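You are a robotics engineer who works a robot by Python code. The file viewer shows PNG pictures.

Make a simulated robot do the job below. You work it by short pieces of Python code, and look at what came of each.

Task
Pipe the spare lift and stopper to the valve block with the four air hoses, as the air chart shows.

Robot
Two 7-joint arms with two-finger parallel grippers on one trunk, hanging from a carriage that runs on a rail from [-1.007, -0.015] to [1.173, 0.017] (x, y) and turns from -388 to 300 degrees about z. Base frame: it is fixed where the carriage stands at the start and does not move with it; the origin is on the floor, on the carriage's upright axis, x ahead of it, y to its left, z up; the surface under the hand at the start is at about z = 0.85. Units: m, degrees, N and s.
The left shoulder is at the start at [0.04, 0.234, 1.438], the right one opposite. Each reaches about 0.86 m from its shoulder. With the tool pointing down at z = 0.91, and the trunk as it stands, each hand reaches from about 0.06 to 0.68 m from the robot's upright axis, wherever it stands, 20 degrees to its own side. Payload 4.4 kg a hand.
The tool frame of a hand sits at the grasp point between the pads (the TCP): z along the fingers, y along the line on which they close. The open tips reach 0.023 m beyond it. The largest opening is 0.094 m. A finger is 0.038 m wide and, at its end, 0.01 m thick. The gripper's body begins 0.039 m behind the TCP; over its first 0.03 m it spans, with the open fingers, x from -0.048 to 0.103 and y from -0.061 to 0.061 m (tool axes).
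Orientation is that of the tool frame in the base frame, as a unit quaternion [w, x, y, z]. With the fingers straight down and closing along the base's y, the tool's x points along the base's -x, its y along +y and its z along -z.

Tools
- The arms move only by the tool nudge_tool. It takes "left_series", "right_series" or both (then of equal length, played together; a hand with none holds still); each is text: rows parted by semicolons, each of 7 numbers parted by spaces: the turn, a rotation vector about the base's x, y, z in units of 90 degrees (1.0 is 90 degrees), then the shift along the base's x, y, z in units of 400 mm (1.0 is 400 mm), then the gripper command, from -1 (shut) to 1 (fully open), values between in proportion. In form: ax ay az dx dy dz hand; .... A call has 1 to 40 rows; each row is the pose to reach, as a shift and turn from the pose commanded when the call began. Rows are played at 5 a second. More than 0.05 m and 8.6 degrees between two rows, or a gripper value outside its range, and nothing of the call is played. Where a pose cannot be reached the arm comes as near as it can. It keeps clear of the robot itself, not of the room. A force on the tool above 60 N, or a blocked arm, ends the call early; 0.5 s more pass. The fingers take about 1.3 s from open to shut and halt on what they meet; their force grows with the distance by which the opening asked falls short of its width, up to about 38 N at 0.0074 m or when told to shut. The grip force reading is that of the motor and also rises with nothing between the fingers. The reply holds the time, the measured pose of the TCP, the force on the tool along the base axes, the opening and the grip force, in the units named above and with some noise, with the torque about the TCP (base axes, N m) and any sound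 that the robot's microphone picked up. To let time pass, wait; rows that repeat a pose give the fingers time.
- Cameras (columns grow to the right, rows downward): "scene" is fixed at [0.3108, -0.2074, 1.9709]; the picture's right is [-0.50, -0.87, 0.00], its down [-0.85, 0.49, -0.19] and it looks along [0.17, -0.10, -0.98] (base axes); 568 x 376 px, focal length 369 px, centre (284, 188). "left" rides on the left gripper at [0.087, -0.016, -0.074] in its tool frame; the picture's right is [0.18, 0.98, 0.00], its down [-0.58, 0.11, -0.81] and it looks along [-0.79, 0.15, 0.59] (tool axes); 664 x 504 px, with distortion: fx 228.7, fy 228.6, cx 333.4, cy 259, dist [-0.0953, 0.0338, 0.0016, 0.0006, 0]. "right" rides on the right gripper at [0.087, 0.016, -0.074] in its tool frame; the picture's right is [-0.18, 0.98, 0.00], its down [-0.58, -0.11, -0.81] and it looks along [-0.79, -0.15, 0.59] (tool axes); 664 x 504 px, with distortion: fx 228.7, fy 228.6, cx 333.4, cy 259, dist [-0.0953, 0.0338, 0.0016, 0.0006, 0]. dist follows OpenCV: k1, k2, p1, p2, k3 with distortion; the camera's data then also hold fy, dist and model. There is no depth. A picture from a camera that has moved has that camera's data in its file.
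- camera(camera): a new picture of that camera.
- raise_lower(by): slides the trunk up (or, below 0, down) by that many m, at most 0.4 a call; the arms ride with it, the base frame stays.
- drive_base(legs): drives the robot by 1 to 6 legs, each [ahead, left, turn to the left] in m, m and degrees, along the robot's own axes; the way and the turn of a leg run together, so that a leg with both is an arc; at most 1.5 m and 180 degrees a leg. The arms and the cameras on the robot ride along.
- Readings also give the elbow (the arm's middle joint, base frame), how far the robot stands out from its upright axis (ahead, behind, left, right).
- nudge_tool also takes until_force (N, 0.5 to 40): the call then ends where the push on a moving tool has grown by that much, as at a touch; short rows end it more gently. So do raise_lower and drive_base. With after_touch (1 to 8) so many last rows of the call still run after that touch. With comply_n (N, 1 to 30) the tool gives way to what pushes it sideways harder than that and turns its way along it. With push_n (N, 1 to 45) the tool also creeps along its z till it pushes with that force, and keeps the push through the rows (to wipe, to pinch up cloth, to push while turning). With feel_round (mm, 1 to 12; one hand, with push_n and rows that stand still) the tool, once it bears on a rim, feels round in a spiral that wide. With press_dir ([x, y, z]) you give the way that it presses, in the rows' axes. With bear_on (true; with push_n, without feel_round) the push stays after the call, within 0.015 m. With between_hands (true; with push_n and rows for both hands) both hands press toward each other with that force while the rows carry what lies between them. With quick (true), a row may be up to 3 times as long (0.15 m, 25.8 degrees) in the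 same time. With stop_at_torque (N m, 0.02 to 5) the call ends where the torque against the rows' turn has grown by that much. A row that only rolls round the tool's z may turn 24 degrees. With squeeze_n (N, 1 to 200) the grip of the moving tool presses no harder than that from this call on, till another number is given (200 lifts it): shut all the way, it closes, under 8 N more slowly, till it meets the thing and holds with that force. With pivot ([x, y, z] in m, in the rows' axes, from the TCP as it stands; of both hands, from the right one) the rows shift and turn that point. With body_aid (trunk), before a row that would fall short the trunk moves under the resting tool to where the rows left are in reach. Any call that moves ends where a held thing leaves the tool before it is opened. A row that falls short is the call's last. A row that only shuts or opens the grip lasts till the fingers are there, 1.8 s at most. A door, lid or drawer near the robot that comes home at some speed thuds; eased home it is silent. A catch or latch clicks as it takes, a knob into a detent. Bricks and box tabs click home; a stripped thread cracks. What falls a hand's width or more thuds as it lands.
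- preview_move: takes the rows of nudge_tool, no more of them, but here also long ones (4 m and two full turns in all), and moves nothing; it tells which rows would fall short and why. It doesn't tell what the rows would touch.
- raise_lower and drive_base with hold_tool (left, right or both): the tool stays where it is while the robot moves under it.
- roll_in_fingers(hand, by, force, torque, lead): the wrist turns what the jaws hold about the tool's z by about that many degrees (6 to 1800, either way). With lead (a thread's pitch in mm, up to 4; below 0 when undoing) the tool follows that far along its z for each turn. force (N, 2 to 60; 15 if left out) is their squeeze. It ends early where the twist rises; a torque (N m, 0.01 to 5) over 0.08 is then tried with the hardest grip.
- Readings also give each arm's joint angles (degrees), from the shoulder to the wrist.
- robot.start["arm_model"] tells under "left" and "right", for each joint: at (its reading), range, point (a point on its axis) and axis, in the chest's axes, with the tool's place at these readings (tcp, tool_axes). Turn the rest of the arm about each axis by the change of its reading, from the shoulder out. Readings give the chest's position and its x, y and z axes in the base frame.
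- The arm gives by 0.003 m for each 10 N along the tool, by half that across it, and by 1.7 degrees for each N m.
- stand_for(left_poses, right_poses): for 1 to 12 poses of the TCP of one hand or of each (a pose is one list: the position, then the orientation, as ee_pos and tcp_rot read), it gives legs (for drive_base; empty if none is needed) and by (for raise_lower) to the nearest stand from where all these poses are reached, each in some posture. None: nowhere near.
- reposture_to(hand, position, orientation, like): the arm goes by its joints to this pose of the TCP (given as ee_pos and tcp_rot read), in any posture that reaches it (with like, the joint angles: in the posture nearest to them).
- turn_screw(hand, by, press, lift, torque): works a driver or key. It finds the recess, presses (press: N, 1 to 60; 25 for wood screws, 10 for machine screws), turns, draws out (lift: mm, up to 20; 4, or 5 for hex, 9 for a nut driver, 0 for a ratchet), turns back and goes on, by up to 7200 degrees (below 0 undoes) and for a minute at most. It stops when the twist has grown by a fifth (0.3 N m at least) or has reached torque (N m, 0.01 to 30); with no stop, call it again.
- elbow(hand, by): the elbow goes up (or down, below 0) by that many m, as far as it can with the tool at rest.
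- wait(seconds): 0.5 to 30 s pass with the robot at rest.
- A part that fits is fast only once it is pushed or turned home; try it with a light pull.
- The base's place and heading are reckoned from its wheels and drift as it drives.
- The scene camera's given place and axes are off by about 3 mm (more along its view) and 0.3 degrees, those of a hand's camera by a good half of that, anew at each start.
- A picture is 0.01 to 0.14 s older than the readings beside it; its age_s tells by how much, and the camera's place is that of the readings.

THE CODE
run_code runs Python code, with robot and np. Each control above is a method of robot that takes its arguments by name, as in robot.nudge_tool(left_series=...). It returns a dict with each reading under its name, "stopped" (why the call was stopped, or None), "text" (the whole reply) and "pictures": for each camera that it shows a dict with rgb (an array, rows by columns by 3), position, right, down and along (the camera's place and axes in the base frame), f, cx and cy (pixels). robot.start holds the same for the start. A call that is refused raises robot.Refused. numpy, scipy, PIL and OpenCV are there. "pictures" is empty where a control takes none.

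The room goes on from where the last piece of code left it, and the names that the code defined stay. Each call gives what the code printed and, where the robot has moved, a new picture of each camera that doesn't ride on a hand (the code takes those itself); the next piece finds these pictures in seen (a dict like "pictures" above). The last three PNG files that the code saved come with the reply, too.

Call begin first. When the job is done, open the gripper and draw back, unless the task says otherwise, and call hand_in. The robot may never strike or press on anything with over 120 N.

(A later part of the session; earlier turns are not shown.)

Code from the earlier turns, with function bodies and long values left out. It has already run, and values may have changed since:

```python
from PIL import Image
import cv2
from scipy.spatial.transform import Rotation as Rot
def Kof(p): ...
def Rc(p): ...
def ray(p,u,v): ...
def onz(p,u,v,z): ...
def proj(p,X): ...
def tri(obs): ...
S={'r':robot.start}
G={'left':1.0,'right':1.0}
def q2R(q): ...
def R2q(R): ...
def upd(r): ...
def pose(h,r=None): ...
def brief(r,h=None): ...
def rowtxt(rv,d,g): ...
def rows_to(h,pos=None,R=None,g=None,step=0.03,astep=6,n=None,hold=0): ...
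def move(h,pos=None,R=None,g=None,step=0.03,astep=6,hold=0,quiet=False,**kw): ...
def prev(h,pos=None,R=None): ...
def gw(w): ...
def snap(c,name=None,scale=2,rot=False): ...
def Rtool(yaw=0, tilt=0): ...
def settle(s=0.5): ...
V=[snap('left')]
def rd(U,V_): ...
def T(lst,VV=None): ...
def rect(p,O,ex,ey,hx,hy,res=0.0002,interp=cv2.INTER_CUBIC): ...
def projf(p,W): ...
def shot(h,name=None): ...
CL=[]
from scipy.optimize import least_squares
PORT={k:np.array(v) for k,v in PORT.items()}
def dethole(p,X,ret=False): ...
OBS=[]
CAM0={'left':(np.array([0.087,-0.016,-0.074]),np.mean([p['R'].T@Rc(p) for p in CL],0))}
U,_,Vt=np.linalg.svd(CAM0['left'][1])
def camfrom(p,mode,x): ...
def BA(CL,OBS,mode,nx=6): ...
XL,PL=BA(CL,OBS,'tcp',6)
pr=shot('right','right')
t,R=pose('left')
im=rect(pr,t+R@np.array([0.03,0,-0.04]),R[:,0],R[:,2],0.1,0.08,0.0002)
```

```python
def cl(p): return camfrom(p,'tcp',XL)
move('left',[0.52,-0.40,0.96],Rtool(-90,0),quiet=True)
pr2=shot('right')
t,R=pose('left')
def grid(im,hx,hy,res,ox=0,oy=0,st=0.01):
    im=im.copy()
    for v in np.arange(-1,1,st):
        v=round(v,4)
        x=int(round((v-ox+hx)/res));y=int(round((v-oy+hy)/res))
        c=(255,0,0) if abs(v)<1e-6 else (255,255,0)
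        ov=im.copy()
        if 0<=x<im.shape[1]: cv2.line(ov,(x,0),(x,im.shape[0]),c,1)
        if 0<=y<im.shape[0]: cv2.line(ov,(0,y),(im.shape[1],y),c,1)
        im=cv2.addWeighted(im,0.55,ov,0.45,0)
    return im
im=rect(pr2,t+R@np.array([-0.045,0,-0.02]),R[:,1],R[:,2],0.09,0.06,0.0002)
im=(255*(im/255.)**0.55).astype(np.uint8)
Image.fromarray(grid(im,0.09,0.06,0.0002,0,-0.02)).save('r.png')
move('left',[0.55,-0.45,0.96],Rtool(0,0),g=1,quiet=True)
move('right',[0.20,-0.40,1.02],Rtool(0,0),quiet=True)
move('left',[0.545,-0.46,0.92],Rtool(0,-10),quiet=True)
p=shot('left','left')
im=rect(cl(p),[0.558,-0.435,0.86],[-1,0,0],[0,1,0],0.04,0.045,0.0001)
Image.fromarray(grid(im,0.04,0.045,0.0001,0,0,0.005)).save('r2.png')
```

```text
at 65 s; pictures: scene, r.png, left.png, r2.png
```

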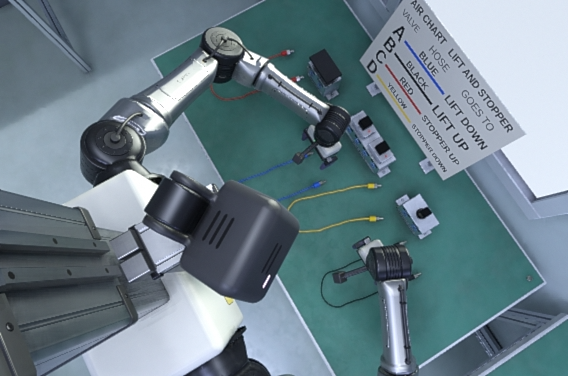

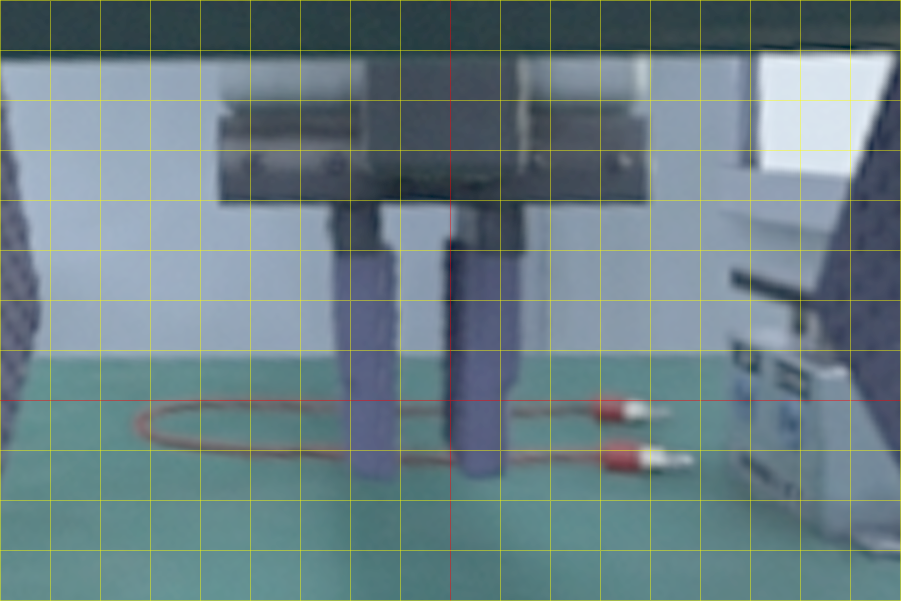

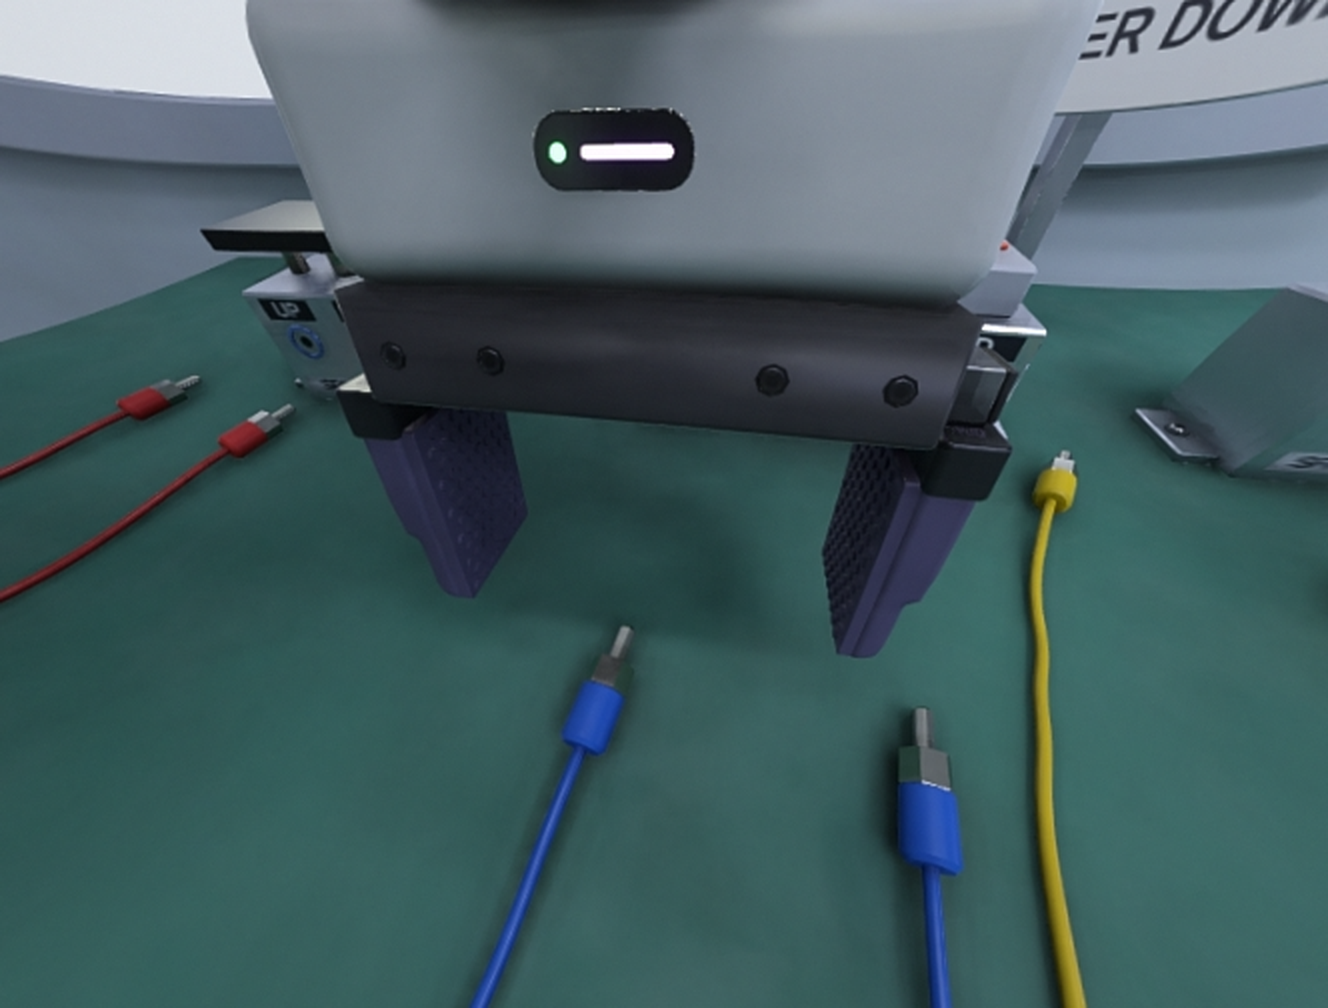

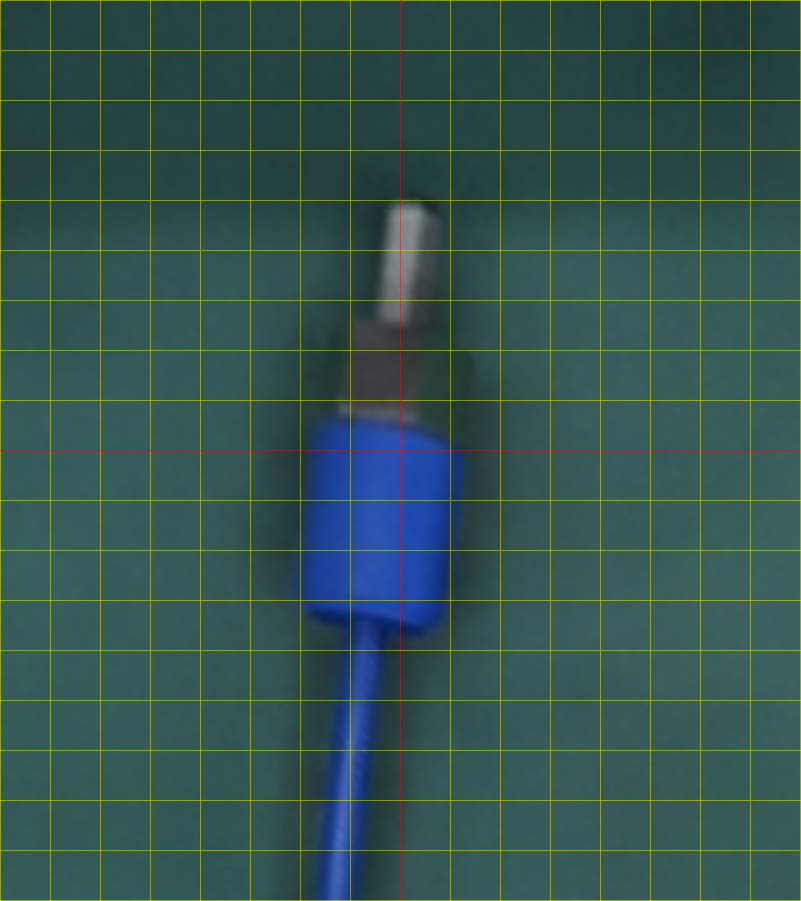

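```python
move('right',[0.02,-0.35,1.05],Rtool(0,0),quiet=True)
move('left',[0.47,-0.50,1.04],Rtool(0,-5),quiet=True)
W=[cl(shot('left','w0'))]
move('left',[0.33,-0.50,1.03],Rtool(-15,-5),quiet=True)
W.append(cl(shot('left','w1')))
move('left',[0.30,-0.50,0.95],Rtool(-30,0))
p=shot('left','w2');W.append(cl(p));CL.append(p)
```

```text
left t 71.6 pos [0.2995, -0.4997, 0.9504] q [0.001, 0.867, 0.499, 0.002] F [0.2, -0.3, -0.8] T [0.0, -0.01, 0.02] w 0.0939 gf 0.1
left joints allow a turn about the tool's z of: [210.0, -160.0]
at 72 s; pictures: scene, w0.png, w1.png, w2.png
```

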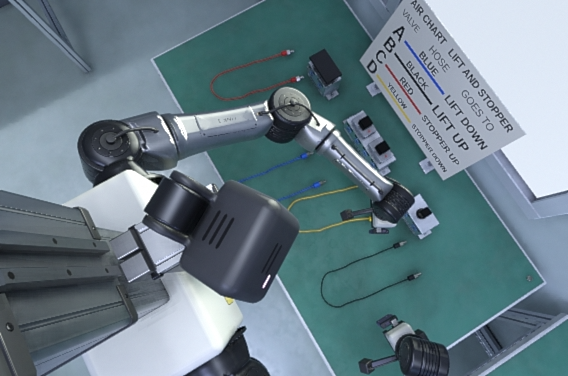

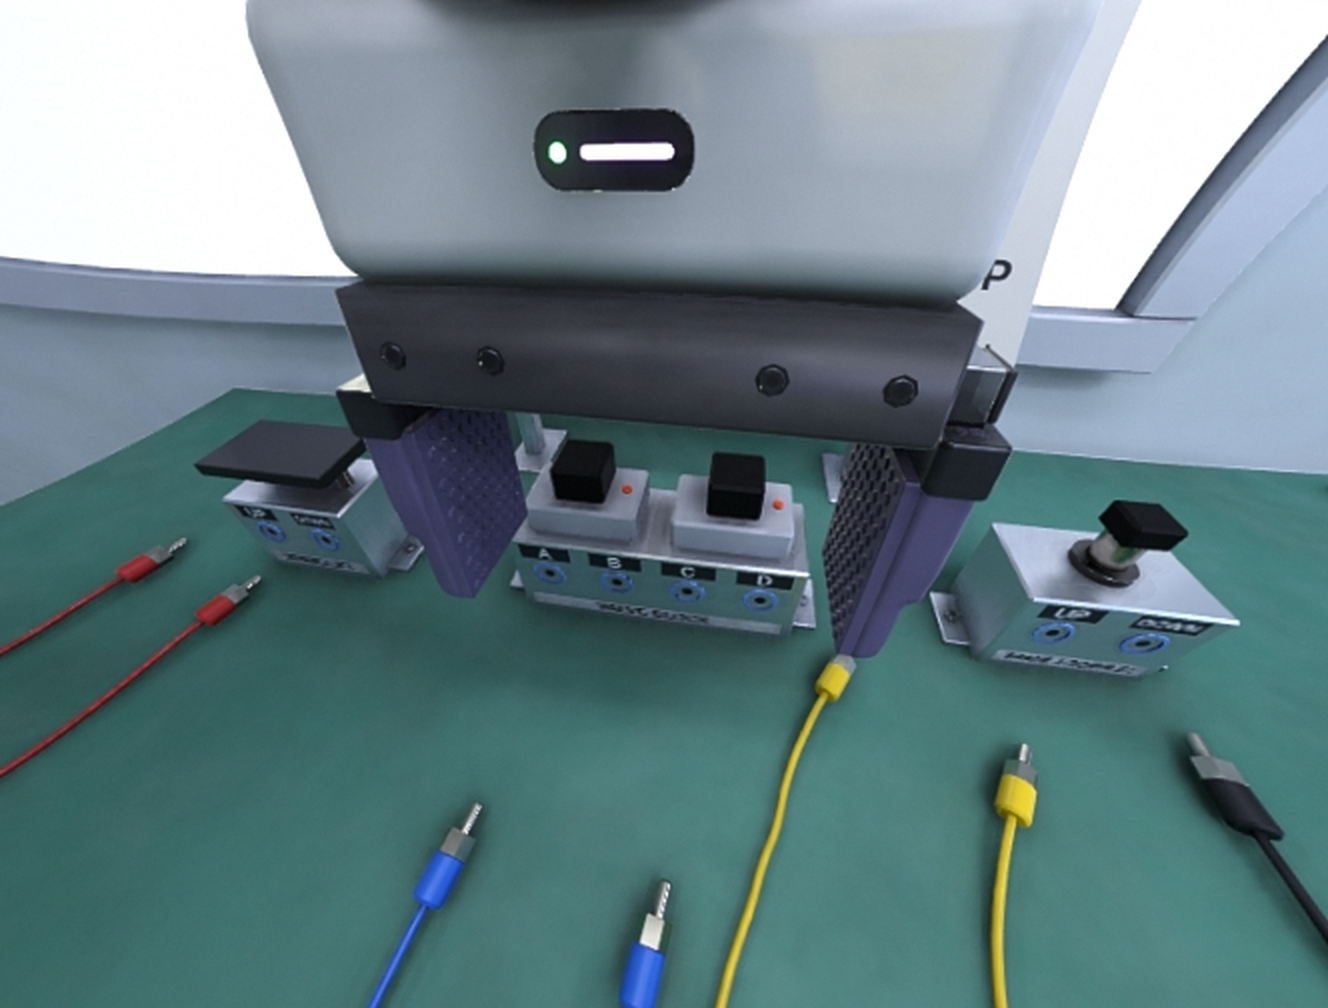

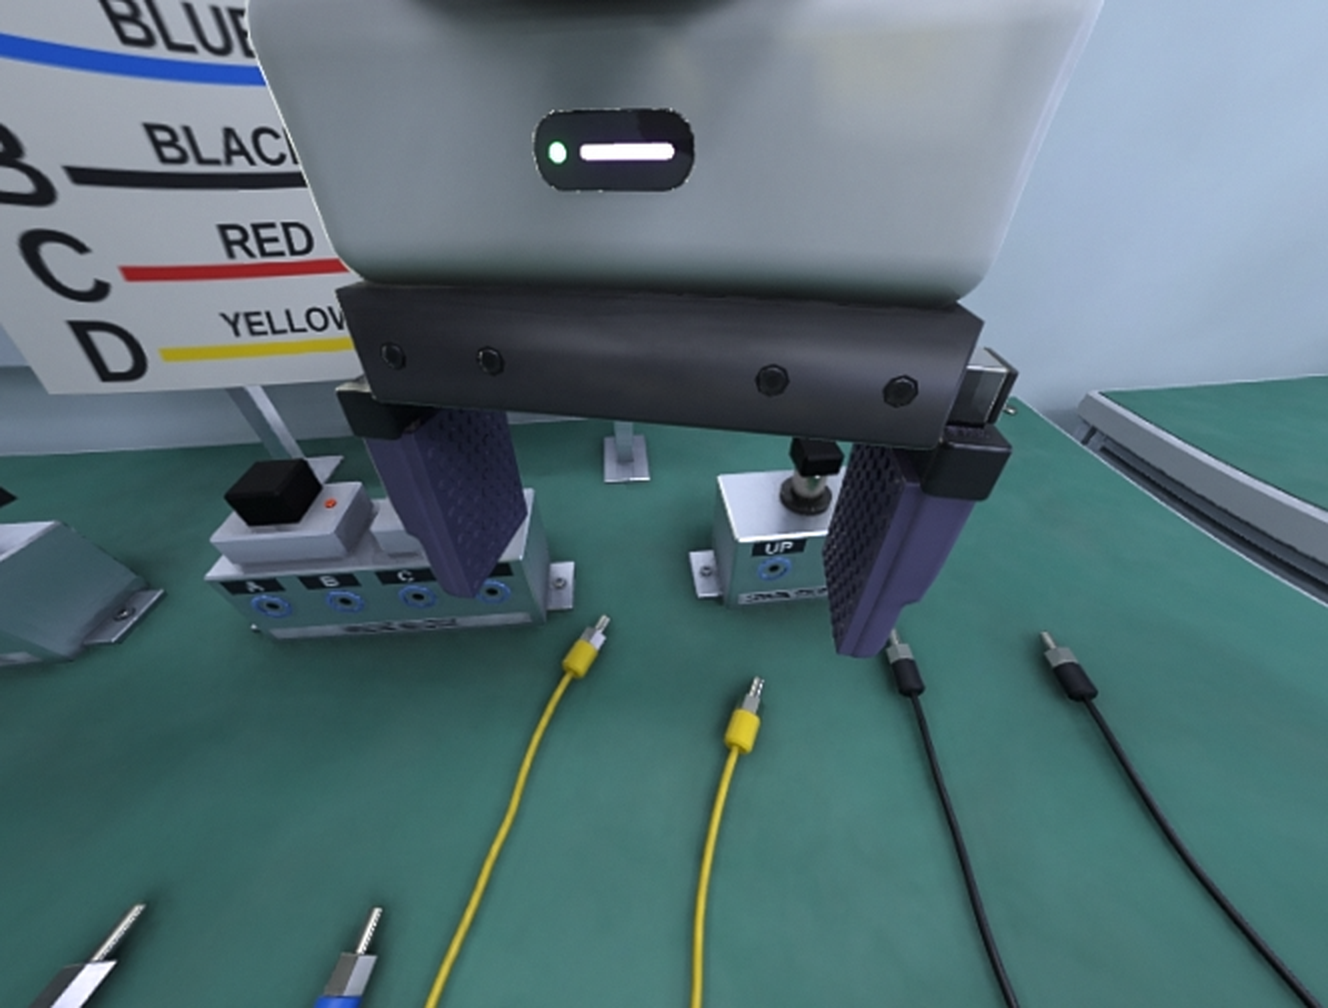

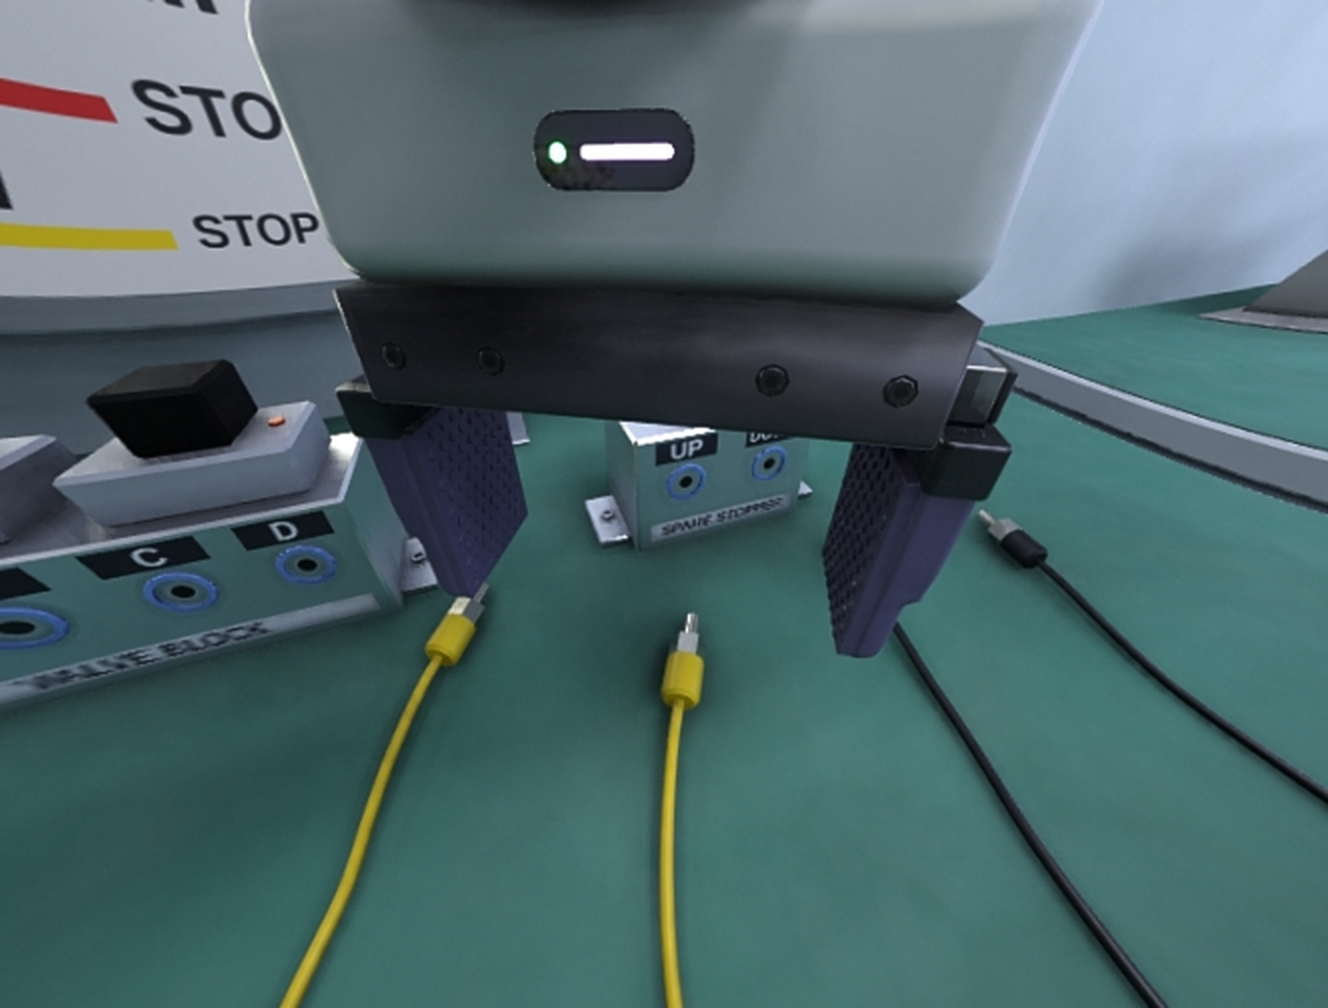

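```python
Vc=[camfrom(dict(p,R=Rc(p)@CAM0['left'][1].T),'cam',np.zeros(6)) for p in V]
WW=W+Vc
for k,v in dict(coilAB_tl=[(0,552,473),(1,224,499)],coilAB_tr=[(0,601,478),(1,283,493)],coilCD_tl=[(0,707,487),(2,87,401)],coilCD_tr=[(0,764,492),(2,190,388)],
  coilCD_br=[(0,764,457),(2,229,359)],valvebody=[(0,672,525),(2,55,484)],cap_tl=[(0,1136,527),(1,807,457),(5,1207,392)],vb_tr=[(0,810,573),(2,344,500)],plate=[(0,195,464),(4,164,352)],plate2=[(0,322,477),(3,157,336)],
  SU=[(0,1053,632),(1,773,568),(2,685,482)],SD=[(0,1144,643),(2,768,464),(5,1274,586)]).items(): print(k,*T(v,WW))
move('left',[0.52,-0.50,0.93],Rtool(0.84,0),g=gw(0.03),quiet=True)
move('left',[0.52,-0.50,0.888],Rtool(0.84,0),quiet=True);settle();brief(S['r'],'left')
r=move('left',[0.52,-0.50,0.868],Rtool(0.84,0),step=0.001,until_force=3)
r=settle();brief(r,'left')
p=snap('left','left',rot=True)
r=move('left',[0.52,-0.50,0.92],Rtool(0.84,0))
```

```text
coilAB_tl [ 0.5448 -0.5928  0.9691] [0.3 0.3]
coilAB_tr [ 0.5191 -0.5982  0.9656] [0.4 0.4]
coilCD_tl [ 0.4618 -0.5984  0.9667] [0.1 0.1]
coilCD_tr [ 0.433  -0.5962  0.9687] [0.7 0.7]
coilCD_br [ 0.4333 -0.627   0.9682] [0.3 0.3]
valvebody [ 0.4791 -0.5901  0.9434] [0.4 0.4]
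cap_tl [ 0.2371 -0.6222  0.9538] [5.5 3.7 8.9]
vb_tr [ 0.401  -0.5873  0.9201] [1.3 1.3]
plate [ 0.797  -0.5806  0.9528] [0.6 0.6]
plate2 [ 0.6985 -0.5837  0.9525] [0.3 0.3]
SU [ 0.2538 -0.5891  0.8914] [1.  0.6 0.4]
SD [ 0.2021 -0.5943  0.8882] [1.4 0.7 1.6]
left t 75.4 pos [0.5207, -0.4982, 0.888] q [0.0, 0.703, 0.712, 0.001] F [-0.7, -1.2, -0.8] T [-0.01, -0.01, 0.01] w 0.0301 gf 0.0
left t 79.5 pos [0.5199, -0.5003, 0.8724] q [0.0, 0.703, 0.712, 0.0] F [-0.7, 0.1, 0.5] T [-0.01, -0.05, 0.0] w 0.0302 gf 0.1
STOPPED: stopped in row 18 (left hand): the force on the tool changed by as much as was asked; the commanded pose now lies on the row's line, as far along as the tool got
left joints allow a turn about the tool's z of: [240.0, -160.0] | stopped in row 18 (left hand): the force on the tool changed by as much as was asked; the commanded pose now lies on the row's line, as far along as the tool got
left t 80.0 pos [0.5198, -0.5003, 0.8733] q [0.0, 0.703, 0.712, 0.001] F [-0.3, 0.0, 0.6] T [0.01, -0.02, -0.01] w 0.0301 gf 0.1
left t 80.8 pos [0.5197, -0.5016, 0.9204] q [0.0, 0.703, 0.712, 0.0] F [-0.5, 0.1, 0.1] T [0.01, -0.01, 0.0] w 0.0301 gf 0.2
left joints allow a turn about the tool's z of: [240.0, -160.0]
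at 81 s; pictures: scene, left.png
```

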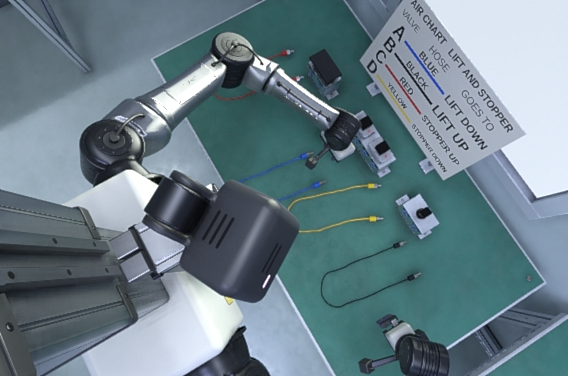

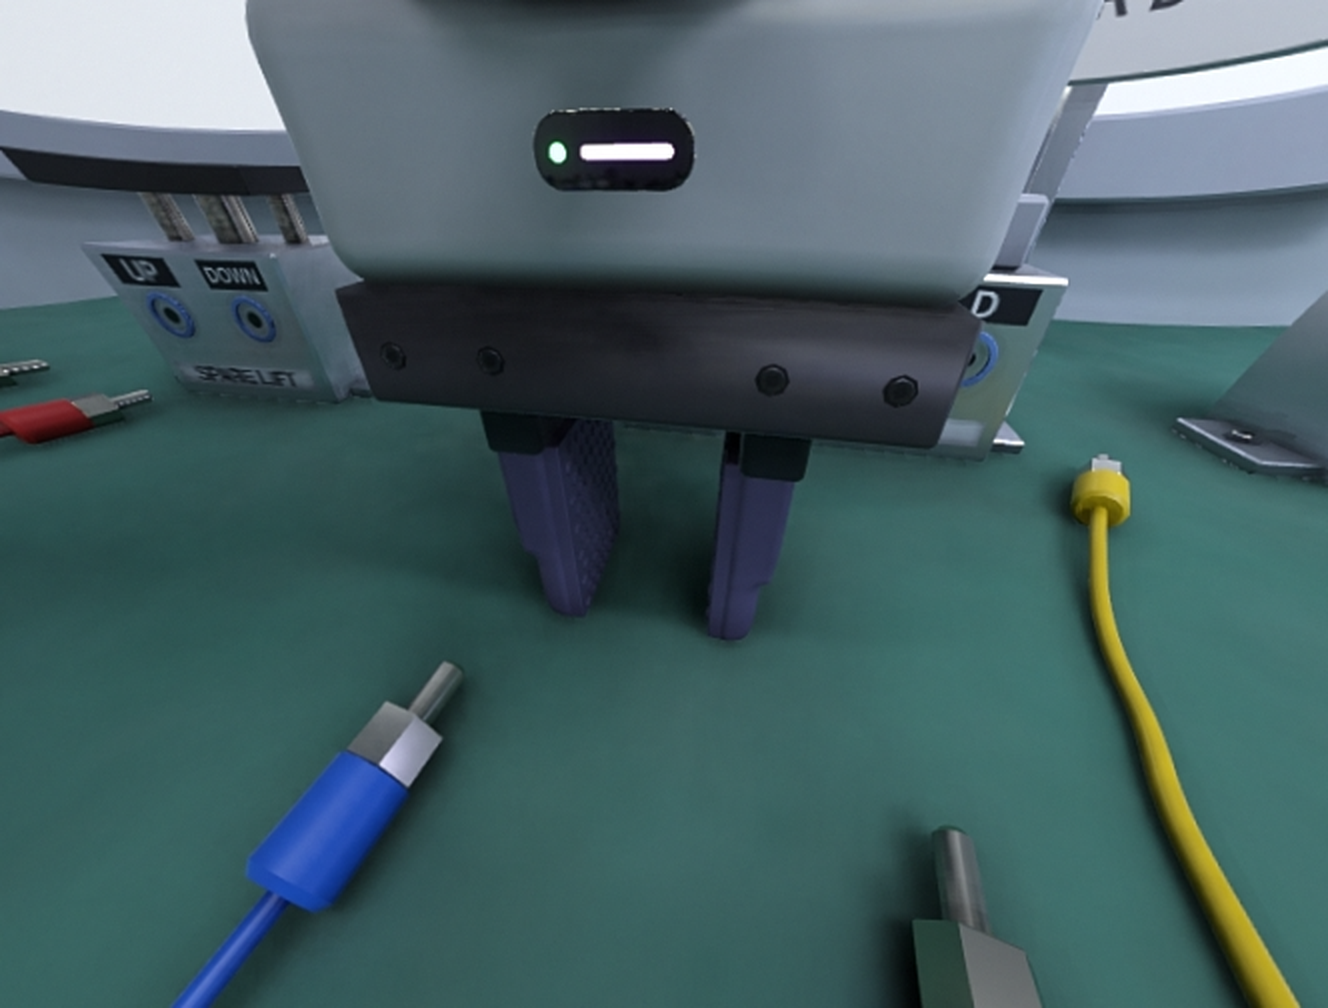

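```python
XL2=np.array([0.0005,-0.001,-0.0013,*XL[3:6]])
XC={'left':XL2}
def cl(p): return camfrom(p,'tcp',XC[p['hand']])
ZP=0.8573
LS,LH,LN=0.018,0.029,0.044
def plugmodel(O,a):
    a=np.array(a,float);a/=np.linalg.norm(a);e1=np.cross(a,[0,0,1.]);e1/=np.linalg.norm(e1);e2=np.cross(e1,a)
    th=np.linspace(0,2*np.pi,40);C=lambda s,r:O+a*s+r*(np.outer(np.cos(th),e1)+np.outer(np.sin(th),e2))
    return [C(0,0.0075),C(0,0.002),C(LS,0.0075),C(LH,0.0072),C(LN,0.0028)]
def crop(p,X,half=45,sc=8,curves=(),gam=0.8):
    uv=projf(p,X)[0];u0,v0=int(round(uv[0]))-half,int(round(uv[1]))-half
    M=np.array([[sc,0,-u0*sc],[0,sc,-v0*sc]],float)
    im=cv2.warpAffine(p['rgb'],M,(2*half*sc,2*half*sc),flags=cv2.INTER_CUBIC)
    im=(255*(im/255.)**gam).astype(np.uint8)
    for c in curves:
        q=(projf(p,c)-[u0,v0])*sc
        cv2.polylines(im,[np.round(q*16).astype(np.int32)],False,(255,0,255),1,cv2.LINE_AA,4)
    return im[::-1,::-1].copy()
def dirv(yaw): return np.array([np.sin(np.radians(yaw)),-np.cos(np.radians(yaw)),0])
move('left',[0.555,-0.44,0.91],Rtool(0,0),g=gw(0.06),quiet=True)
p1=cl(shot('left'))
move('left',[0.555,-0.49,0.91],Rtool(0,-10),quiet=True)
p2=cl(shot('left'))
ims=[grid(rect(p,[0.56,-0.44,ZP],[-1,0,0],[0,1,0],0.03,0.04,0.0001),0.03,0.04,0.0001,0,0,0.005) for p in (p1,p2)]
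Image.fromarray(np.hstack(ims)).save('r.png')
```

```text
at 84 s; pictures: scene, r.png
```

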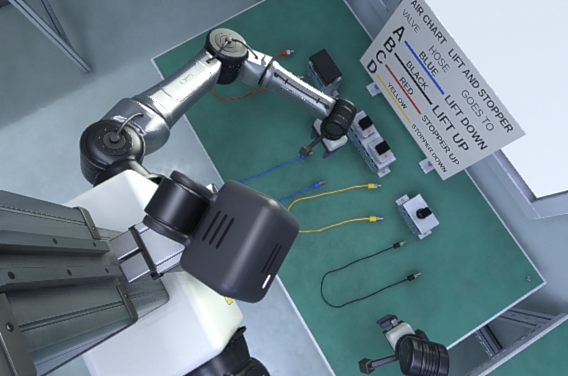

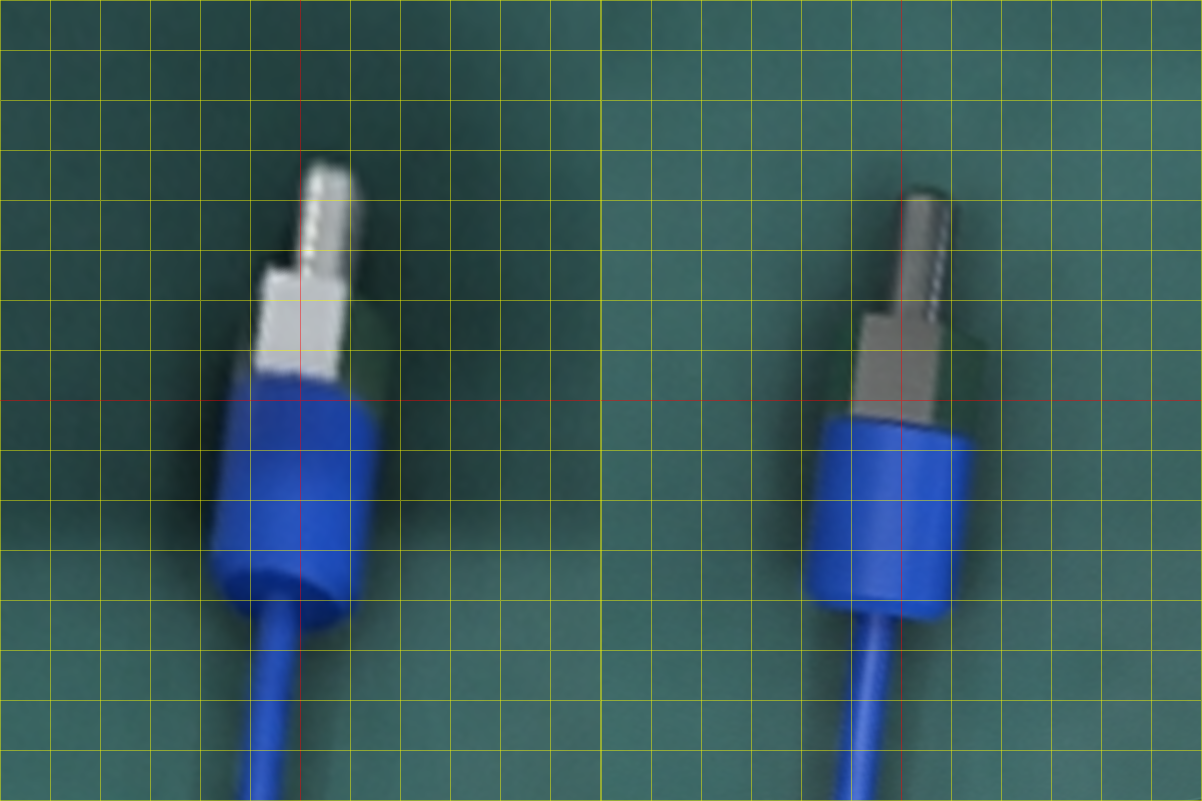

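```python
from scipy.optimize import minimize
LS,LH,LN=0.0185,0.029,0.042
def colscore(im,col):
    im=im.astype(np.float32);R_,G_,B_=im[...,0],im[...,1],im[...,2];s=R_+G_+B_+10
    if col=='blue': return np.clip(((B_-G_)/s-0.04)/0.2,0,1)
    if col=='red': return np.clip(((R_-G_)/s+0.08)/0.3,0,1)
    if col=='yellow': return np.clip(((R_-B_)/s+0.08)/0.35,0,1)
    if col=='black': return np.clip((0.10-(G_-R_)/s)/0.08,0,1)*np.clip((110-G_)/25,0,1)
def findplug(p,O0,yaw0,col,name='r',search=0.012,z=None):
    z=z or ZP
    O0=np.array([O0[0],O0[1],z]);res=0.00025;H=0.05
    Cc=O0+dirv(yaw0)*0.012
    im=rect(p,Cc,[-1,0,0],[0,1,0],H,H,res);sc=colscore(im,col)
    cam=p['position']
    def toim(Wp):
        Q=cam+(Wp-cam)*((z-cam[2])/(Wp[:,2]-cam[2]))[:,None]
        return np.stack([(Cc[0]-Q[:,0]+H)/res,(Q[:,1]-Cc[1]+H)/res],1)
    def f(v):
        m=plugmodel(O0+[v[0]/1000,v[1]/1000,0],dirv(yaw0+v[2]))
        hull=cv2.convexHull(toim(np.vstack([m[0],m[2]])).astype(np.float32))
        M=np.zeros(sc.shape,np.uint8);cv2.fillConvexPoly(M,np.round(hull*16).astype(np.int32),255,cv2.LINE_AA,4)
        return -((sc-0.5)*M).sum()/255
    s_=search*1000
    best=min(([a,b,c] for a in np.arange(-s_,s_+.1,3) for b in np.arange(-s_,s_+.1,3) for c in (-15,0,15)),key=f)
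    r=minimize(f,best,method='Nelder-Mead',options=dict(initial_simplex=np.array(best)+np.vstack([np.zeros(3),np.diag([2,2,8.])]),xatol=0.05,fatol=0.2))
    O=O0+[r.x[0]/1000,r.x[1]/1000,0];yaw=yaw0+r.x[2]
    if name: Image.fromarray(crop(p,O+dirv(yaw)*0.015,60,6,plugmodel(O,dirv(yaw)))).save(name+'.png')
    print(col,'rear',O,'yaw',round(yaw,1),'score',round(-r.fun))
    return O,yaw
findplug(p1,[0.56,-0.42],0,'blue','r1')
O,yaw=findplug(p2,[0.56,-0.42],0,'blue','r2')
```

```text
blue rear [ 0.5619 -0.4192  0.8573] yaw -7.7 score 2799
blue rear [ 0.5624 -0.4184  0.8573] yaw -7.1 score 2288
at 84 s; pictures: r1.png, r2.png
```

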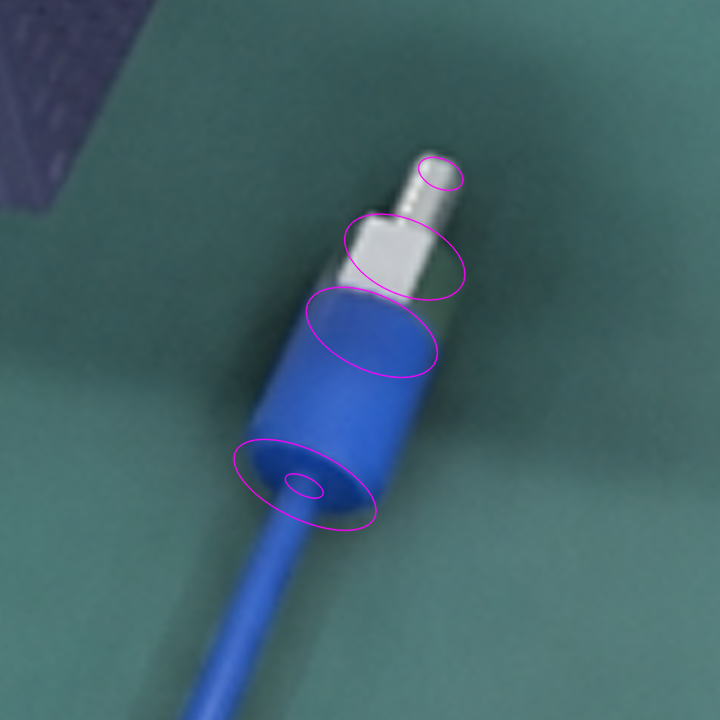

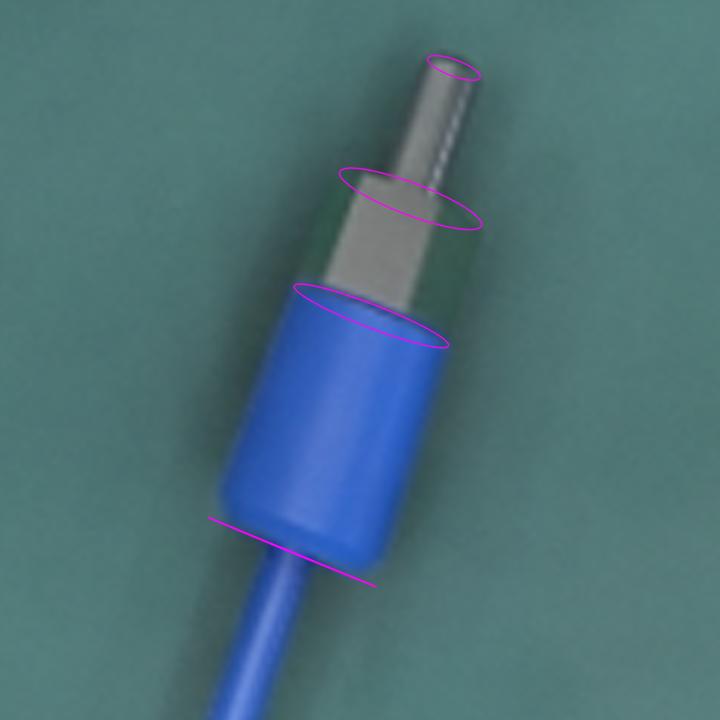

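```python
TH=6;SB=-0.0045
def goto(h,pos,R,tol=0.0004,it=3,**kw):
    pos=np.array(pos,float)
    for i in range(it):
        r=move(h,pos,R,quiet=True,hold=1,**kw)
        if r['stopped']: return r
        t,Rm=pose(h)
        if np.linalg.norm(t-pos)<tol and np.degrees(Rot.from_matrix(Rm@R.T).magnitude())<0.3: break
    return r
def rel(h,d,g=None,n=None,step=0.01,hold=0,quiet=False,rv=(0,0,0),**kw):
    d=np.array(d,float);rv=np.array(rv,float)
    if g is not None: G[h]=g
    n=n or int(max(1,np.ceil(np.linalg.norm(d)/step)))
    rows=[rowtxt(rv*k/n,d*k/n,G[h]) for k in range(1,n+1)]+[rowtxt(rv,d,G[h])]*hold
    r=upd(robot.nudge_tool(**{h+'_series':';'.join(rows)},**kw))
    if not quiet: brief(r,h)
    return r
def pregrasp(h,O,yaw,w=0.034):
    R=Rtool(yaw,TH);c=O+dirv(yaw)*SB
    move(h,[c[0],c[1],0.90],R,g=gw(w),quiet=True,hold=1)
    goto(h,[c[0],c[1],0.880],R)
    brief(S['r'],h)
def touchdown(h):
    r=rel(h,[0,0,-0.010],step=0.0008,until_force=3,quiet=True)
    print('touch',r['stopped'] is not None,r[h+'_ee_pos'],r[h+'_wrist_force'])
    r=settle();print(r[h+'_ee_pos'],r[h+'_wrist_force'])
    return r
pregrasp('left',O,yaw)
touchdown('left')
p=cl(shot('left','left'))
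O2,yaw2=findplug(p,O,yaw,'blue','r',search=0.003)
t,R=pose('left');print('rear in tool',R.T@(O2-t))
```

```text
left t 86.3 pos [0.5628, -0.4142, 0.8801] q [0.033, 0.749, 0.66, -0.041] F [0.2, 0.5, -0.7] T [0.02, -0.01, -0.04] w 0.0347 gf 0.1
left joints allow a turn about the tool's z of: [270.0, -180.0]
touch True [0.5621, -0.4142, 0.8739] [0.0, -0.3, 0.5]
[0.5621, -0.4142, 0.874] [-0.1, -0.3, 0.8]
blue rear [ 0.562  -0.4177  0.8573] yaw -7.8 score 2733
rear in tool [-0.0018  0.0003  0.017 ]
at 90 s; pictures: scene, left.png, r.png
```

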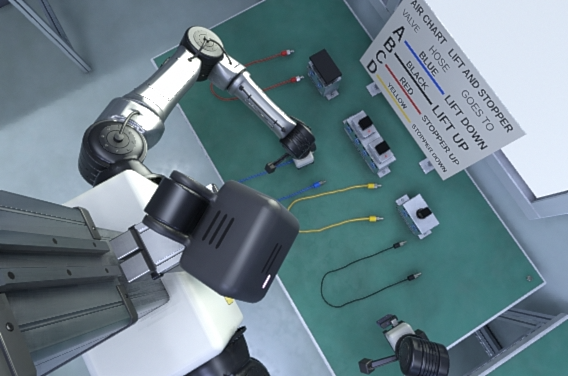

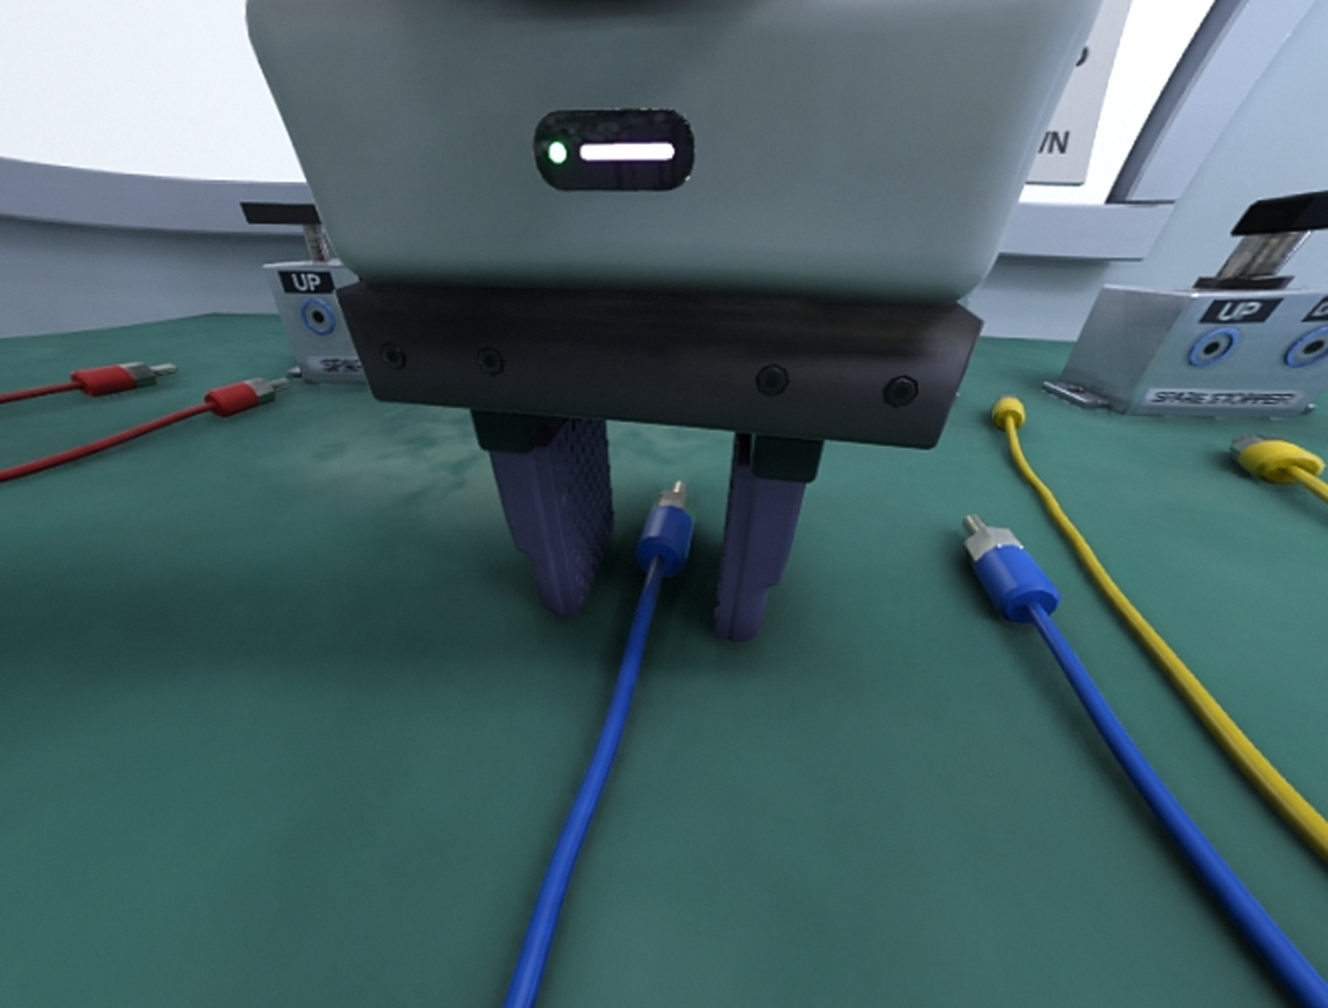

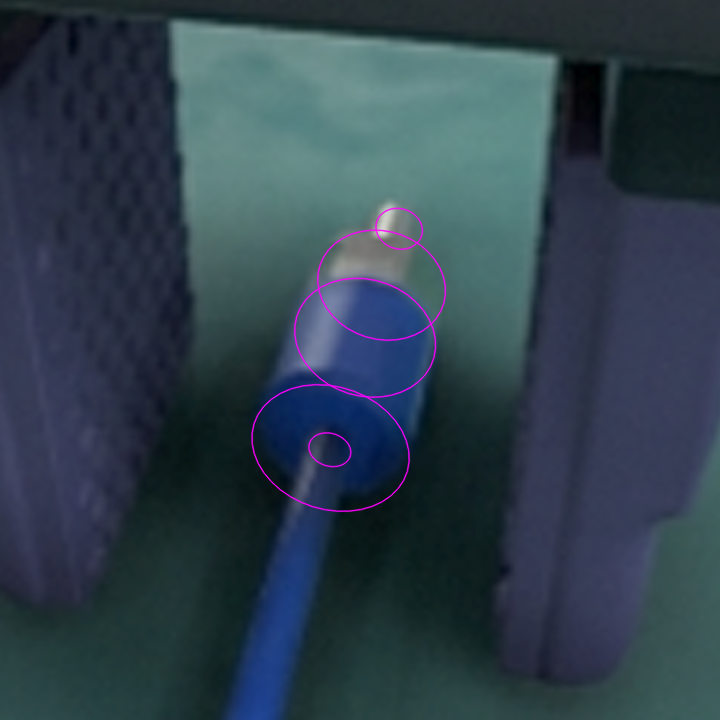

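```python
def grasp(h):
    rel(h,[0,0,0.0005],quiet=True)
    r=rel(h,[0,0,0],g=-1,hold=2,squeeze_n=200)
    r=settle();brief(r,h);return r
r=grasp('left')
tg,Rg=pose('left');print(tg)
r=rel('left',[0,0,0.05],step=0.01)
p=cl(shot('left','left'))
```

```text
left t 91.8 pos [0.5622, -0.4142, 0.8739] q [0.033, 0.749, 0.66, -0.041] F [-0.6, 0.4, -1.0] T [0.01, 0.0, 0.0] w 0.0134 gf 38.0
left joints allow a turn about the tool's z of: [270.0, -180.0]
left t 92.3 pos [0.5622, -0.4142, 0.8739] q [0.033, 0.749, 0.66, -0.041] F [0.3, -0.2, -0.8] T [0.03, -0.01, -0.01] w 0.0134 gf 38.4
[ 0.5622 -0.4142  0.8739]
left t 93.7 pos [0.5631, -0.4147, 0.9257] q [0.033, 0.749, 0.661, -0.04] F [-0.3, -0.4, 0.5] T [0.02, -0.02, -0.02] w 0.0133 gf 38.0
left joints allow a turn about the tool's z of: [260.0, -180.0]
at 94 s; pictures: scene, left.png
```

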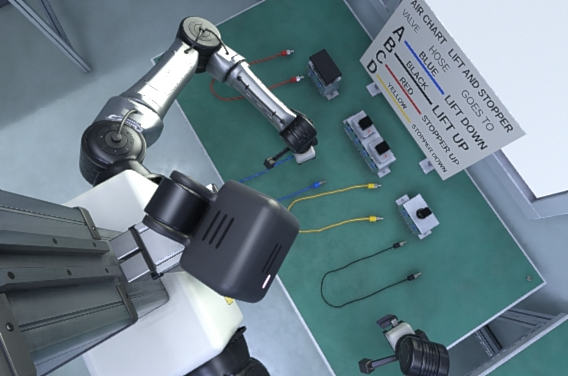

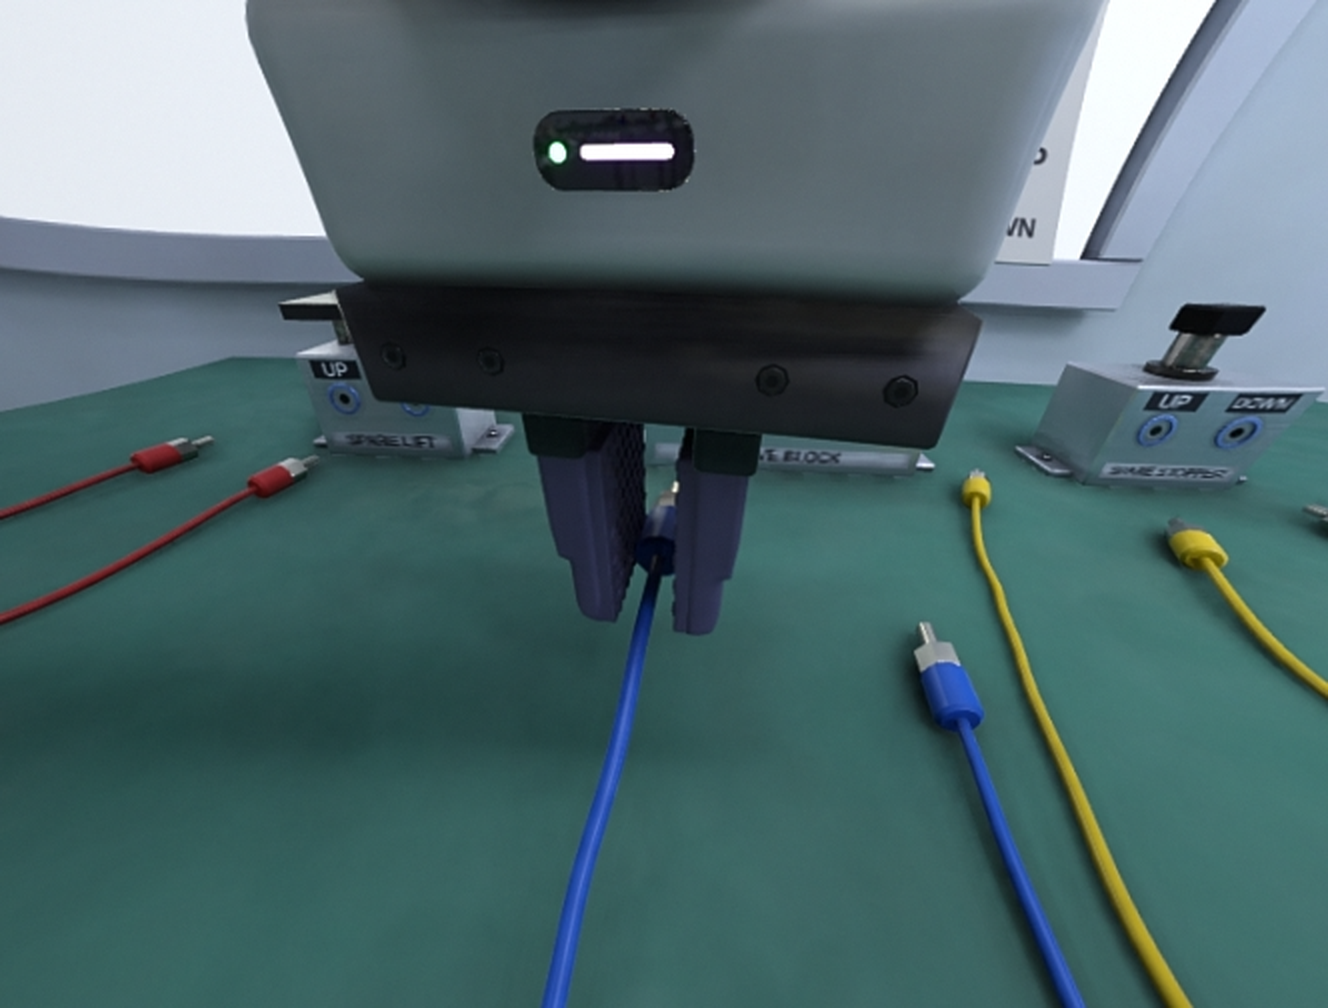

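```python
YAW=0.84
AX=dirv(YAW);EX=np.array([np.cos(np.radians(YAW)),np.sin(np.radians(YAW)),0])
RI=Rtool(YAW,TH)
HZ=0.0165; TIPD=LN-SB-0.001
for k in PL: PORT[k]=PL[k].copy()
PORT['SD']=np.array([0.2065,-0.588,0.893])
def tcp_for(X,gap): return np.array(X)-AX*(TIPD+gap)+[0,0,HZ]
def holes(p,keys=None):
    out={}
    for k in keys or PORT:
        d=dethole(p,PORT[k])
        if d: out[k]=d; print('  ',k,'at',d[1],'off',np.round((d[1]-PORT[k])*1000,1),'dia',round(d[2]*1000,1))
    return out
move('left',[0.68,-0.48,0.925],RI,step=0.02,quiet=True)
VW=[]
for dx,gap,dz in [(-0.035,0.01,0.008),(0.045,0.01,0.008),(0.0,0.015,0.0)]:
    goto('left',tcp_for(PORT['LD'],gap)+[dx,0,dz],RI,step=0.015)
    p=cl(shot('left','v%d'%len(VW)));VW.append(p);print(p['tcp']);p['holes']=holes(p,['LU','LD','A'])
```

```text
[ 0.6891 -0.5219  0.9193]
   LU at [ 0.7735 -0.5766  0.8956] off [-0.7  0.   0.8] dia 7.1
   A at [ 0.5574 -0.5826  0.8939] off [0.3 0.  1.1] dia 6.7
[ 0.7707 -0.5224  0.9183]
   LU at [ 0.7768 -0.5766  0.8942] off [ 2.6  0.  -0.6] dia 5.5
   LD at [ 0.7283 -0.5778  0.8939] off [ 1.7  0.  -0.5] dia 6.7
[ 0.726  -0.516   0.9108]
   A at [ 0.5582 -0.5826  0.8937] off [1.1 0.  0.8] dia 6.7
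at 105 s; pictures: scene, v0.png, v1.png, v2.png
```

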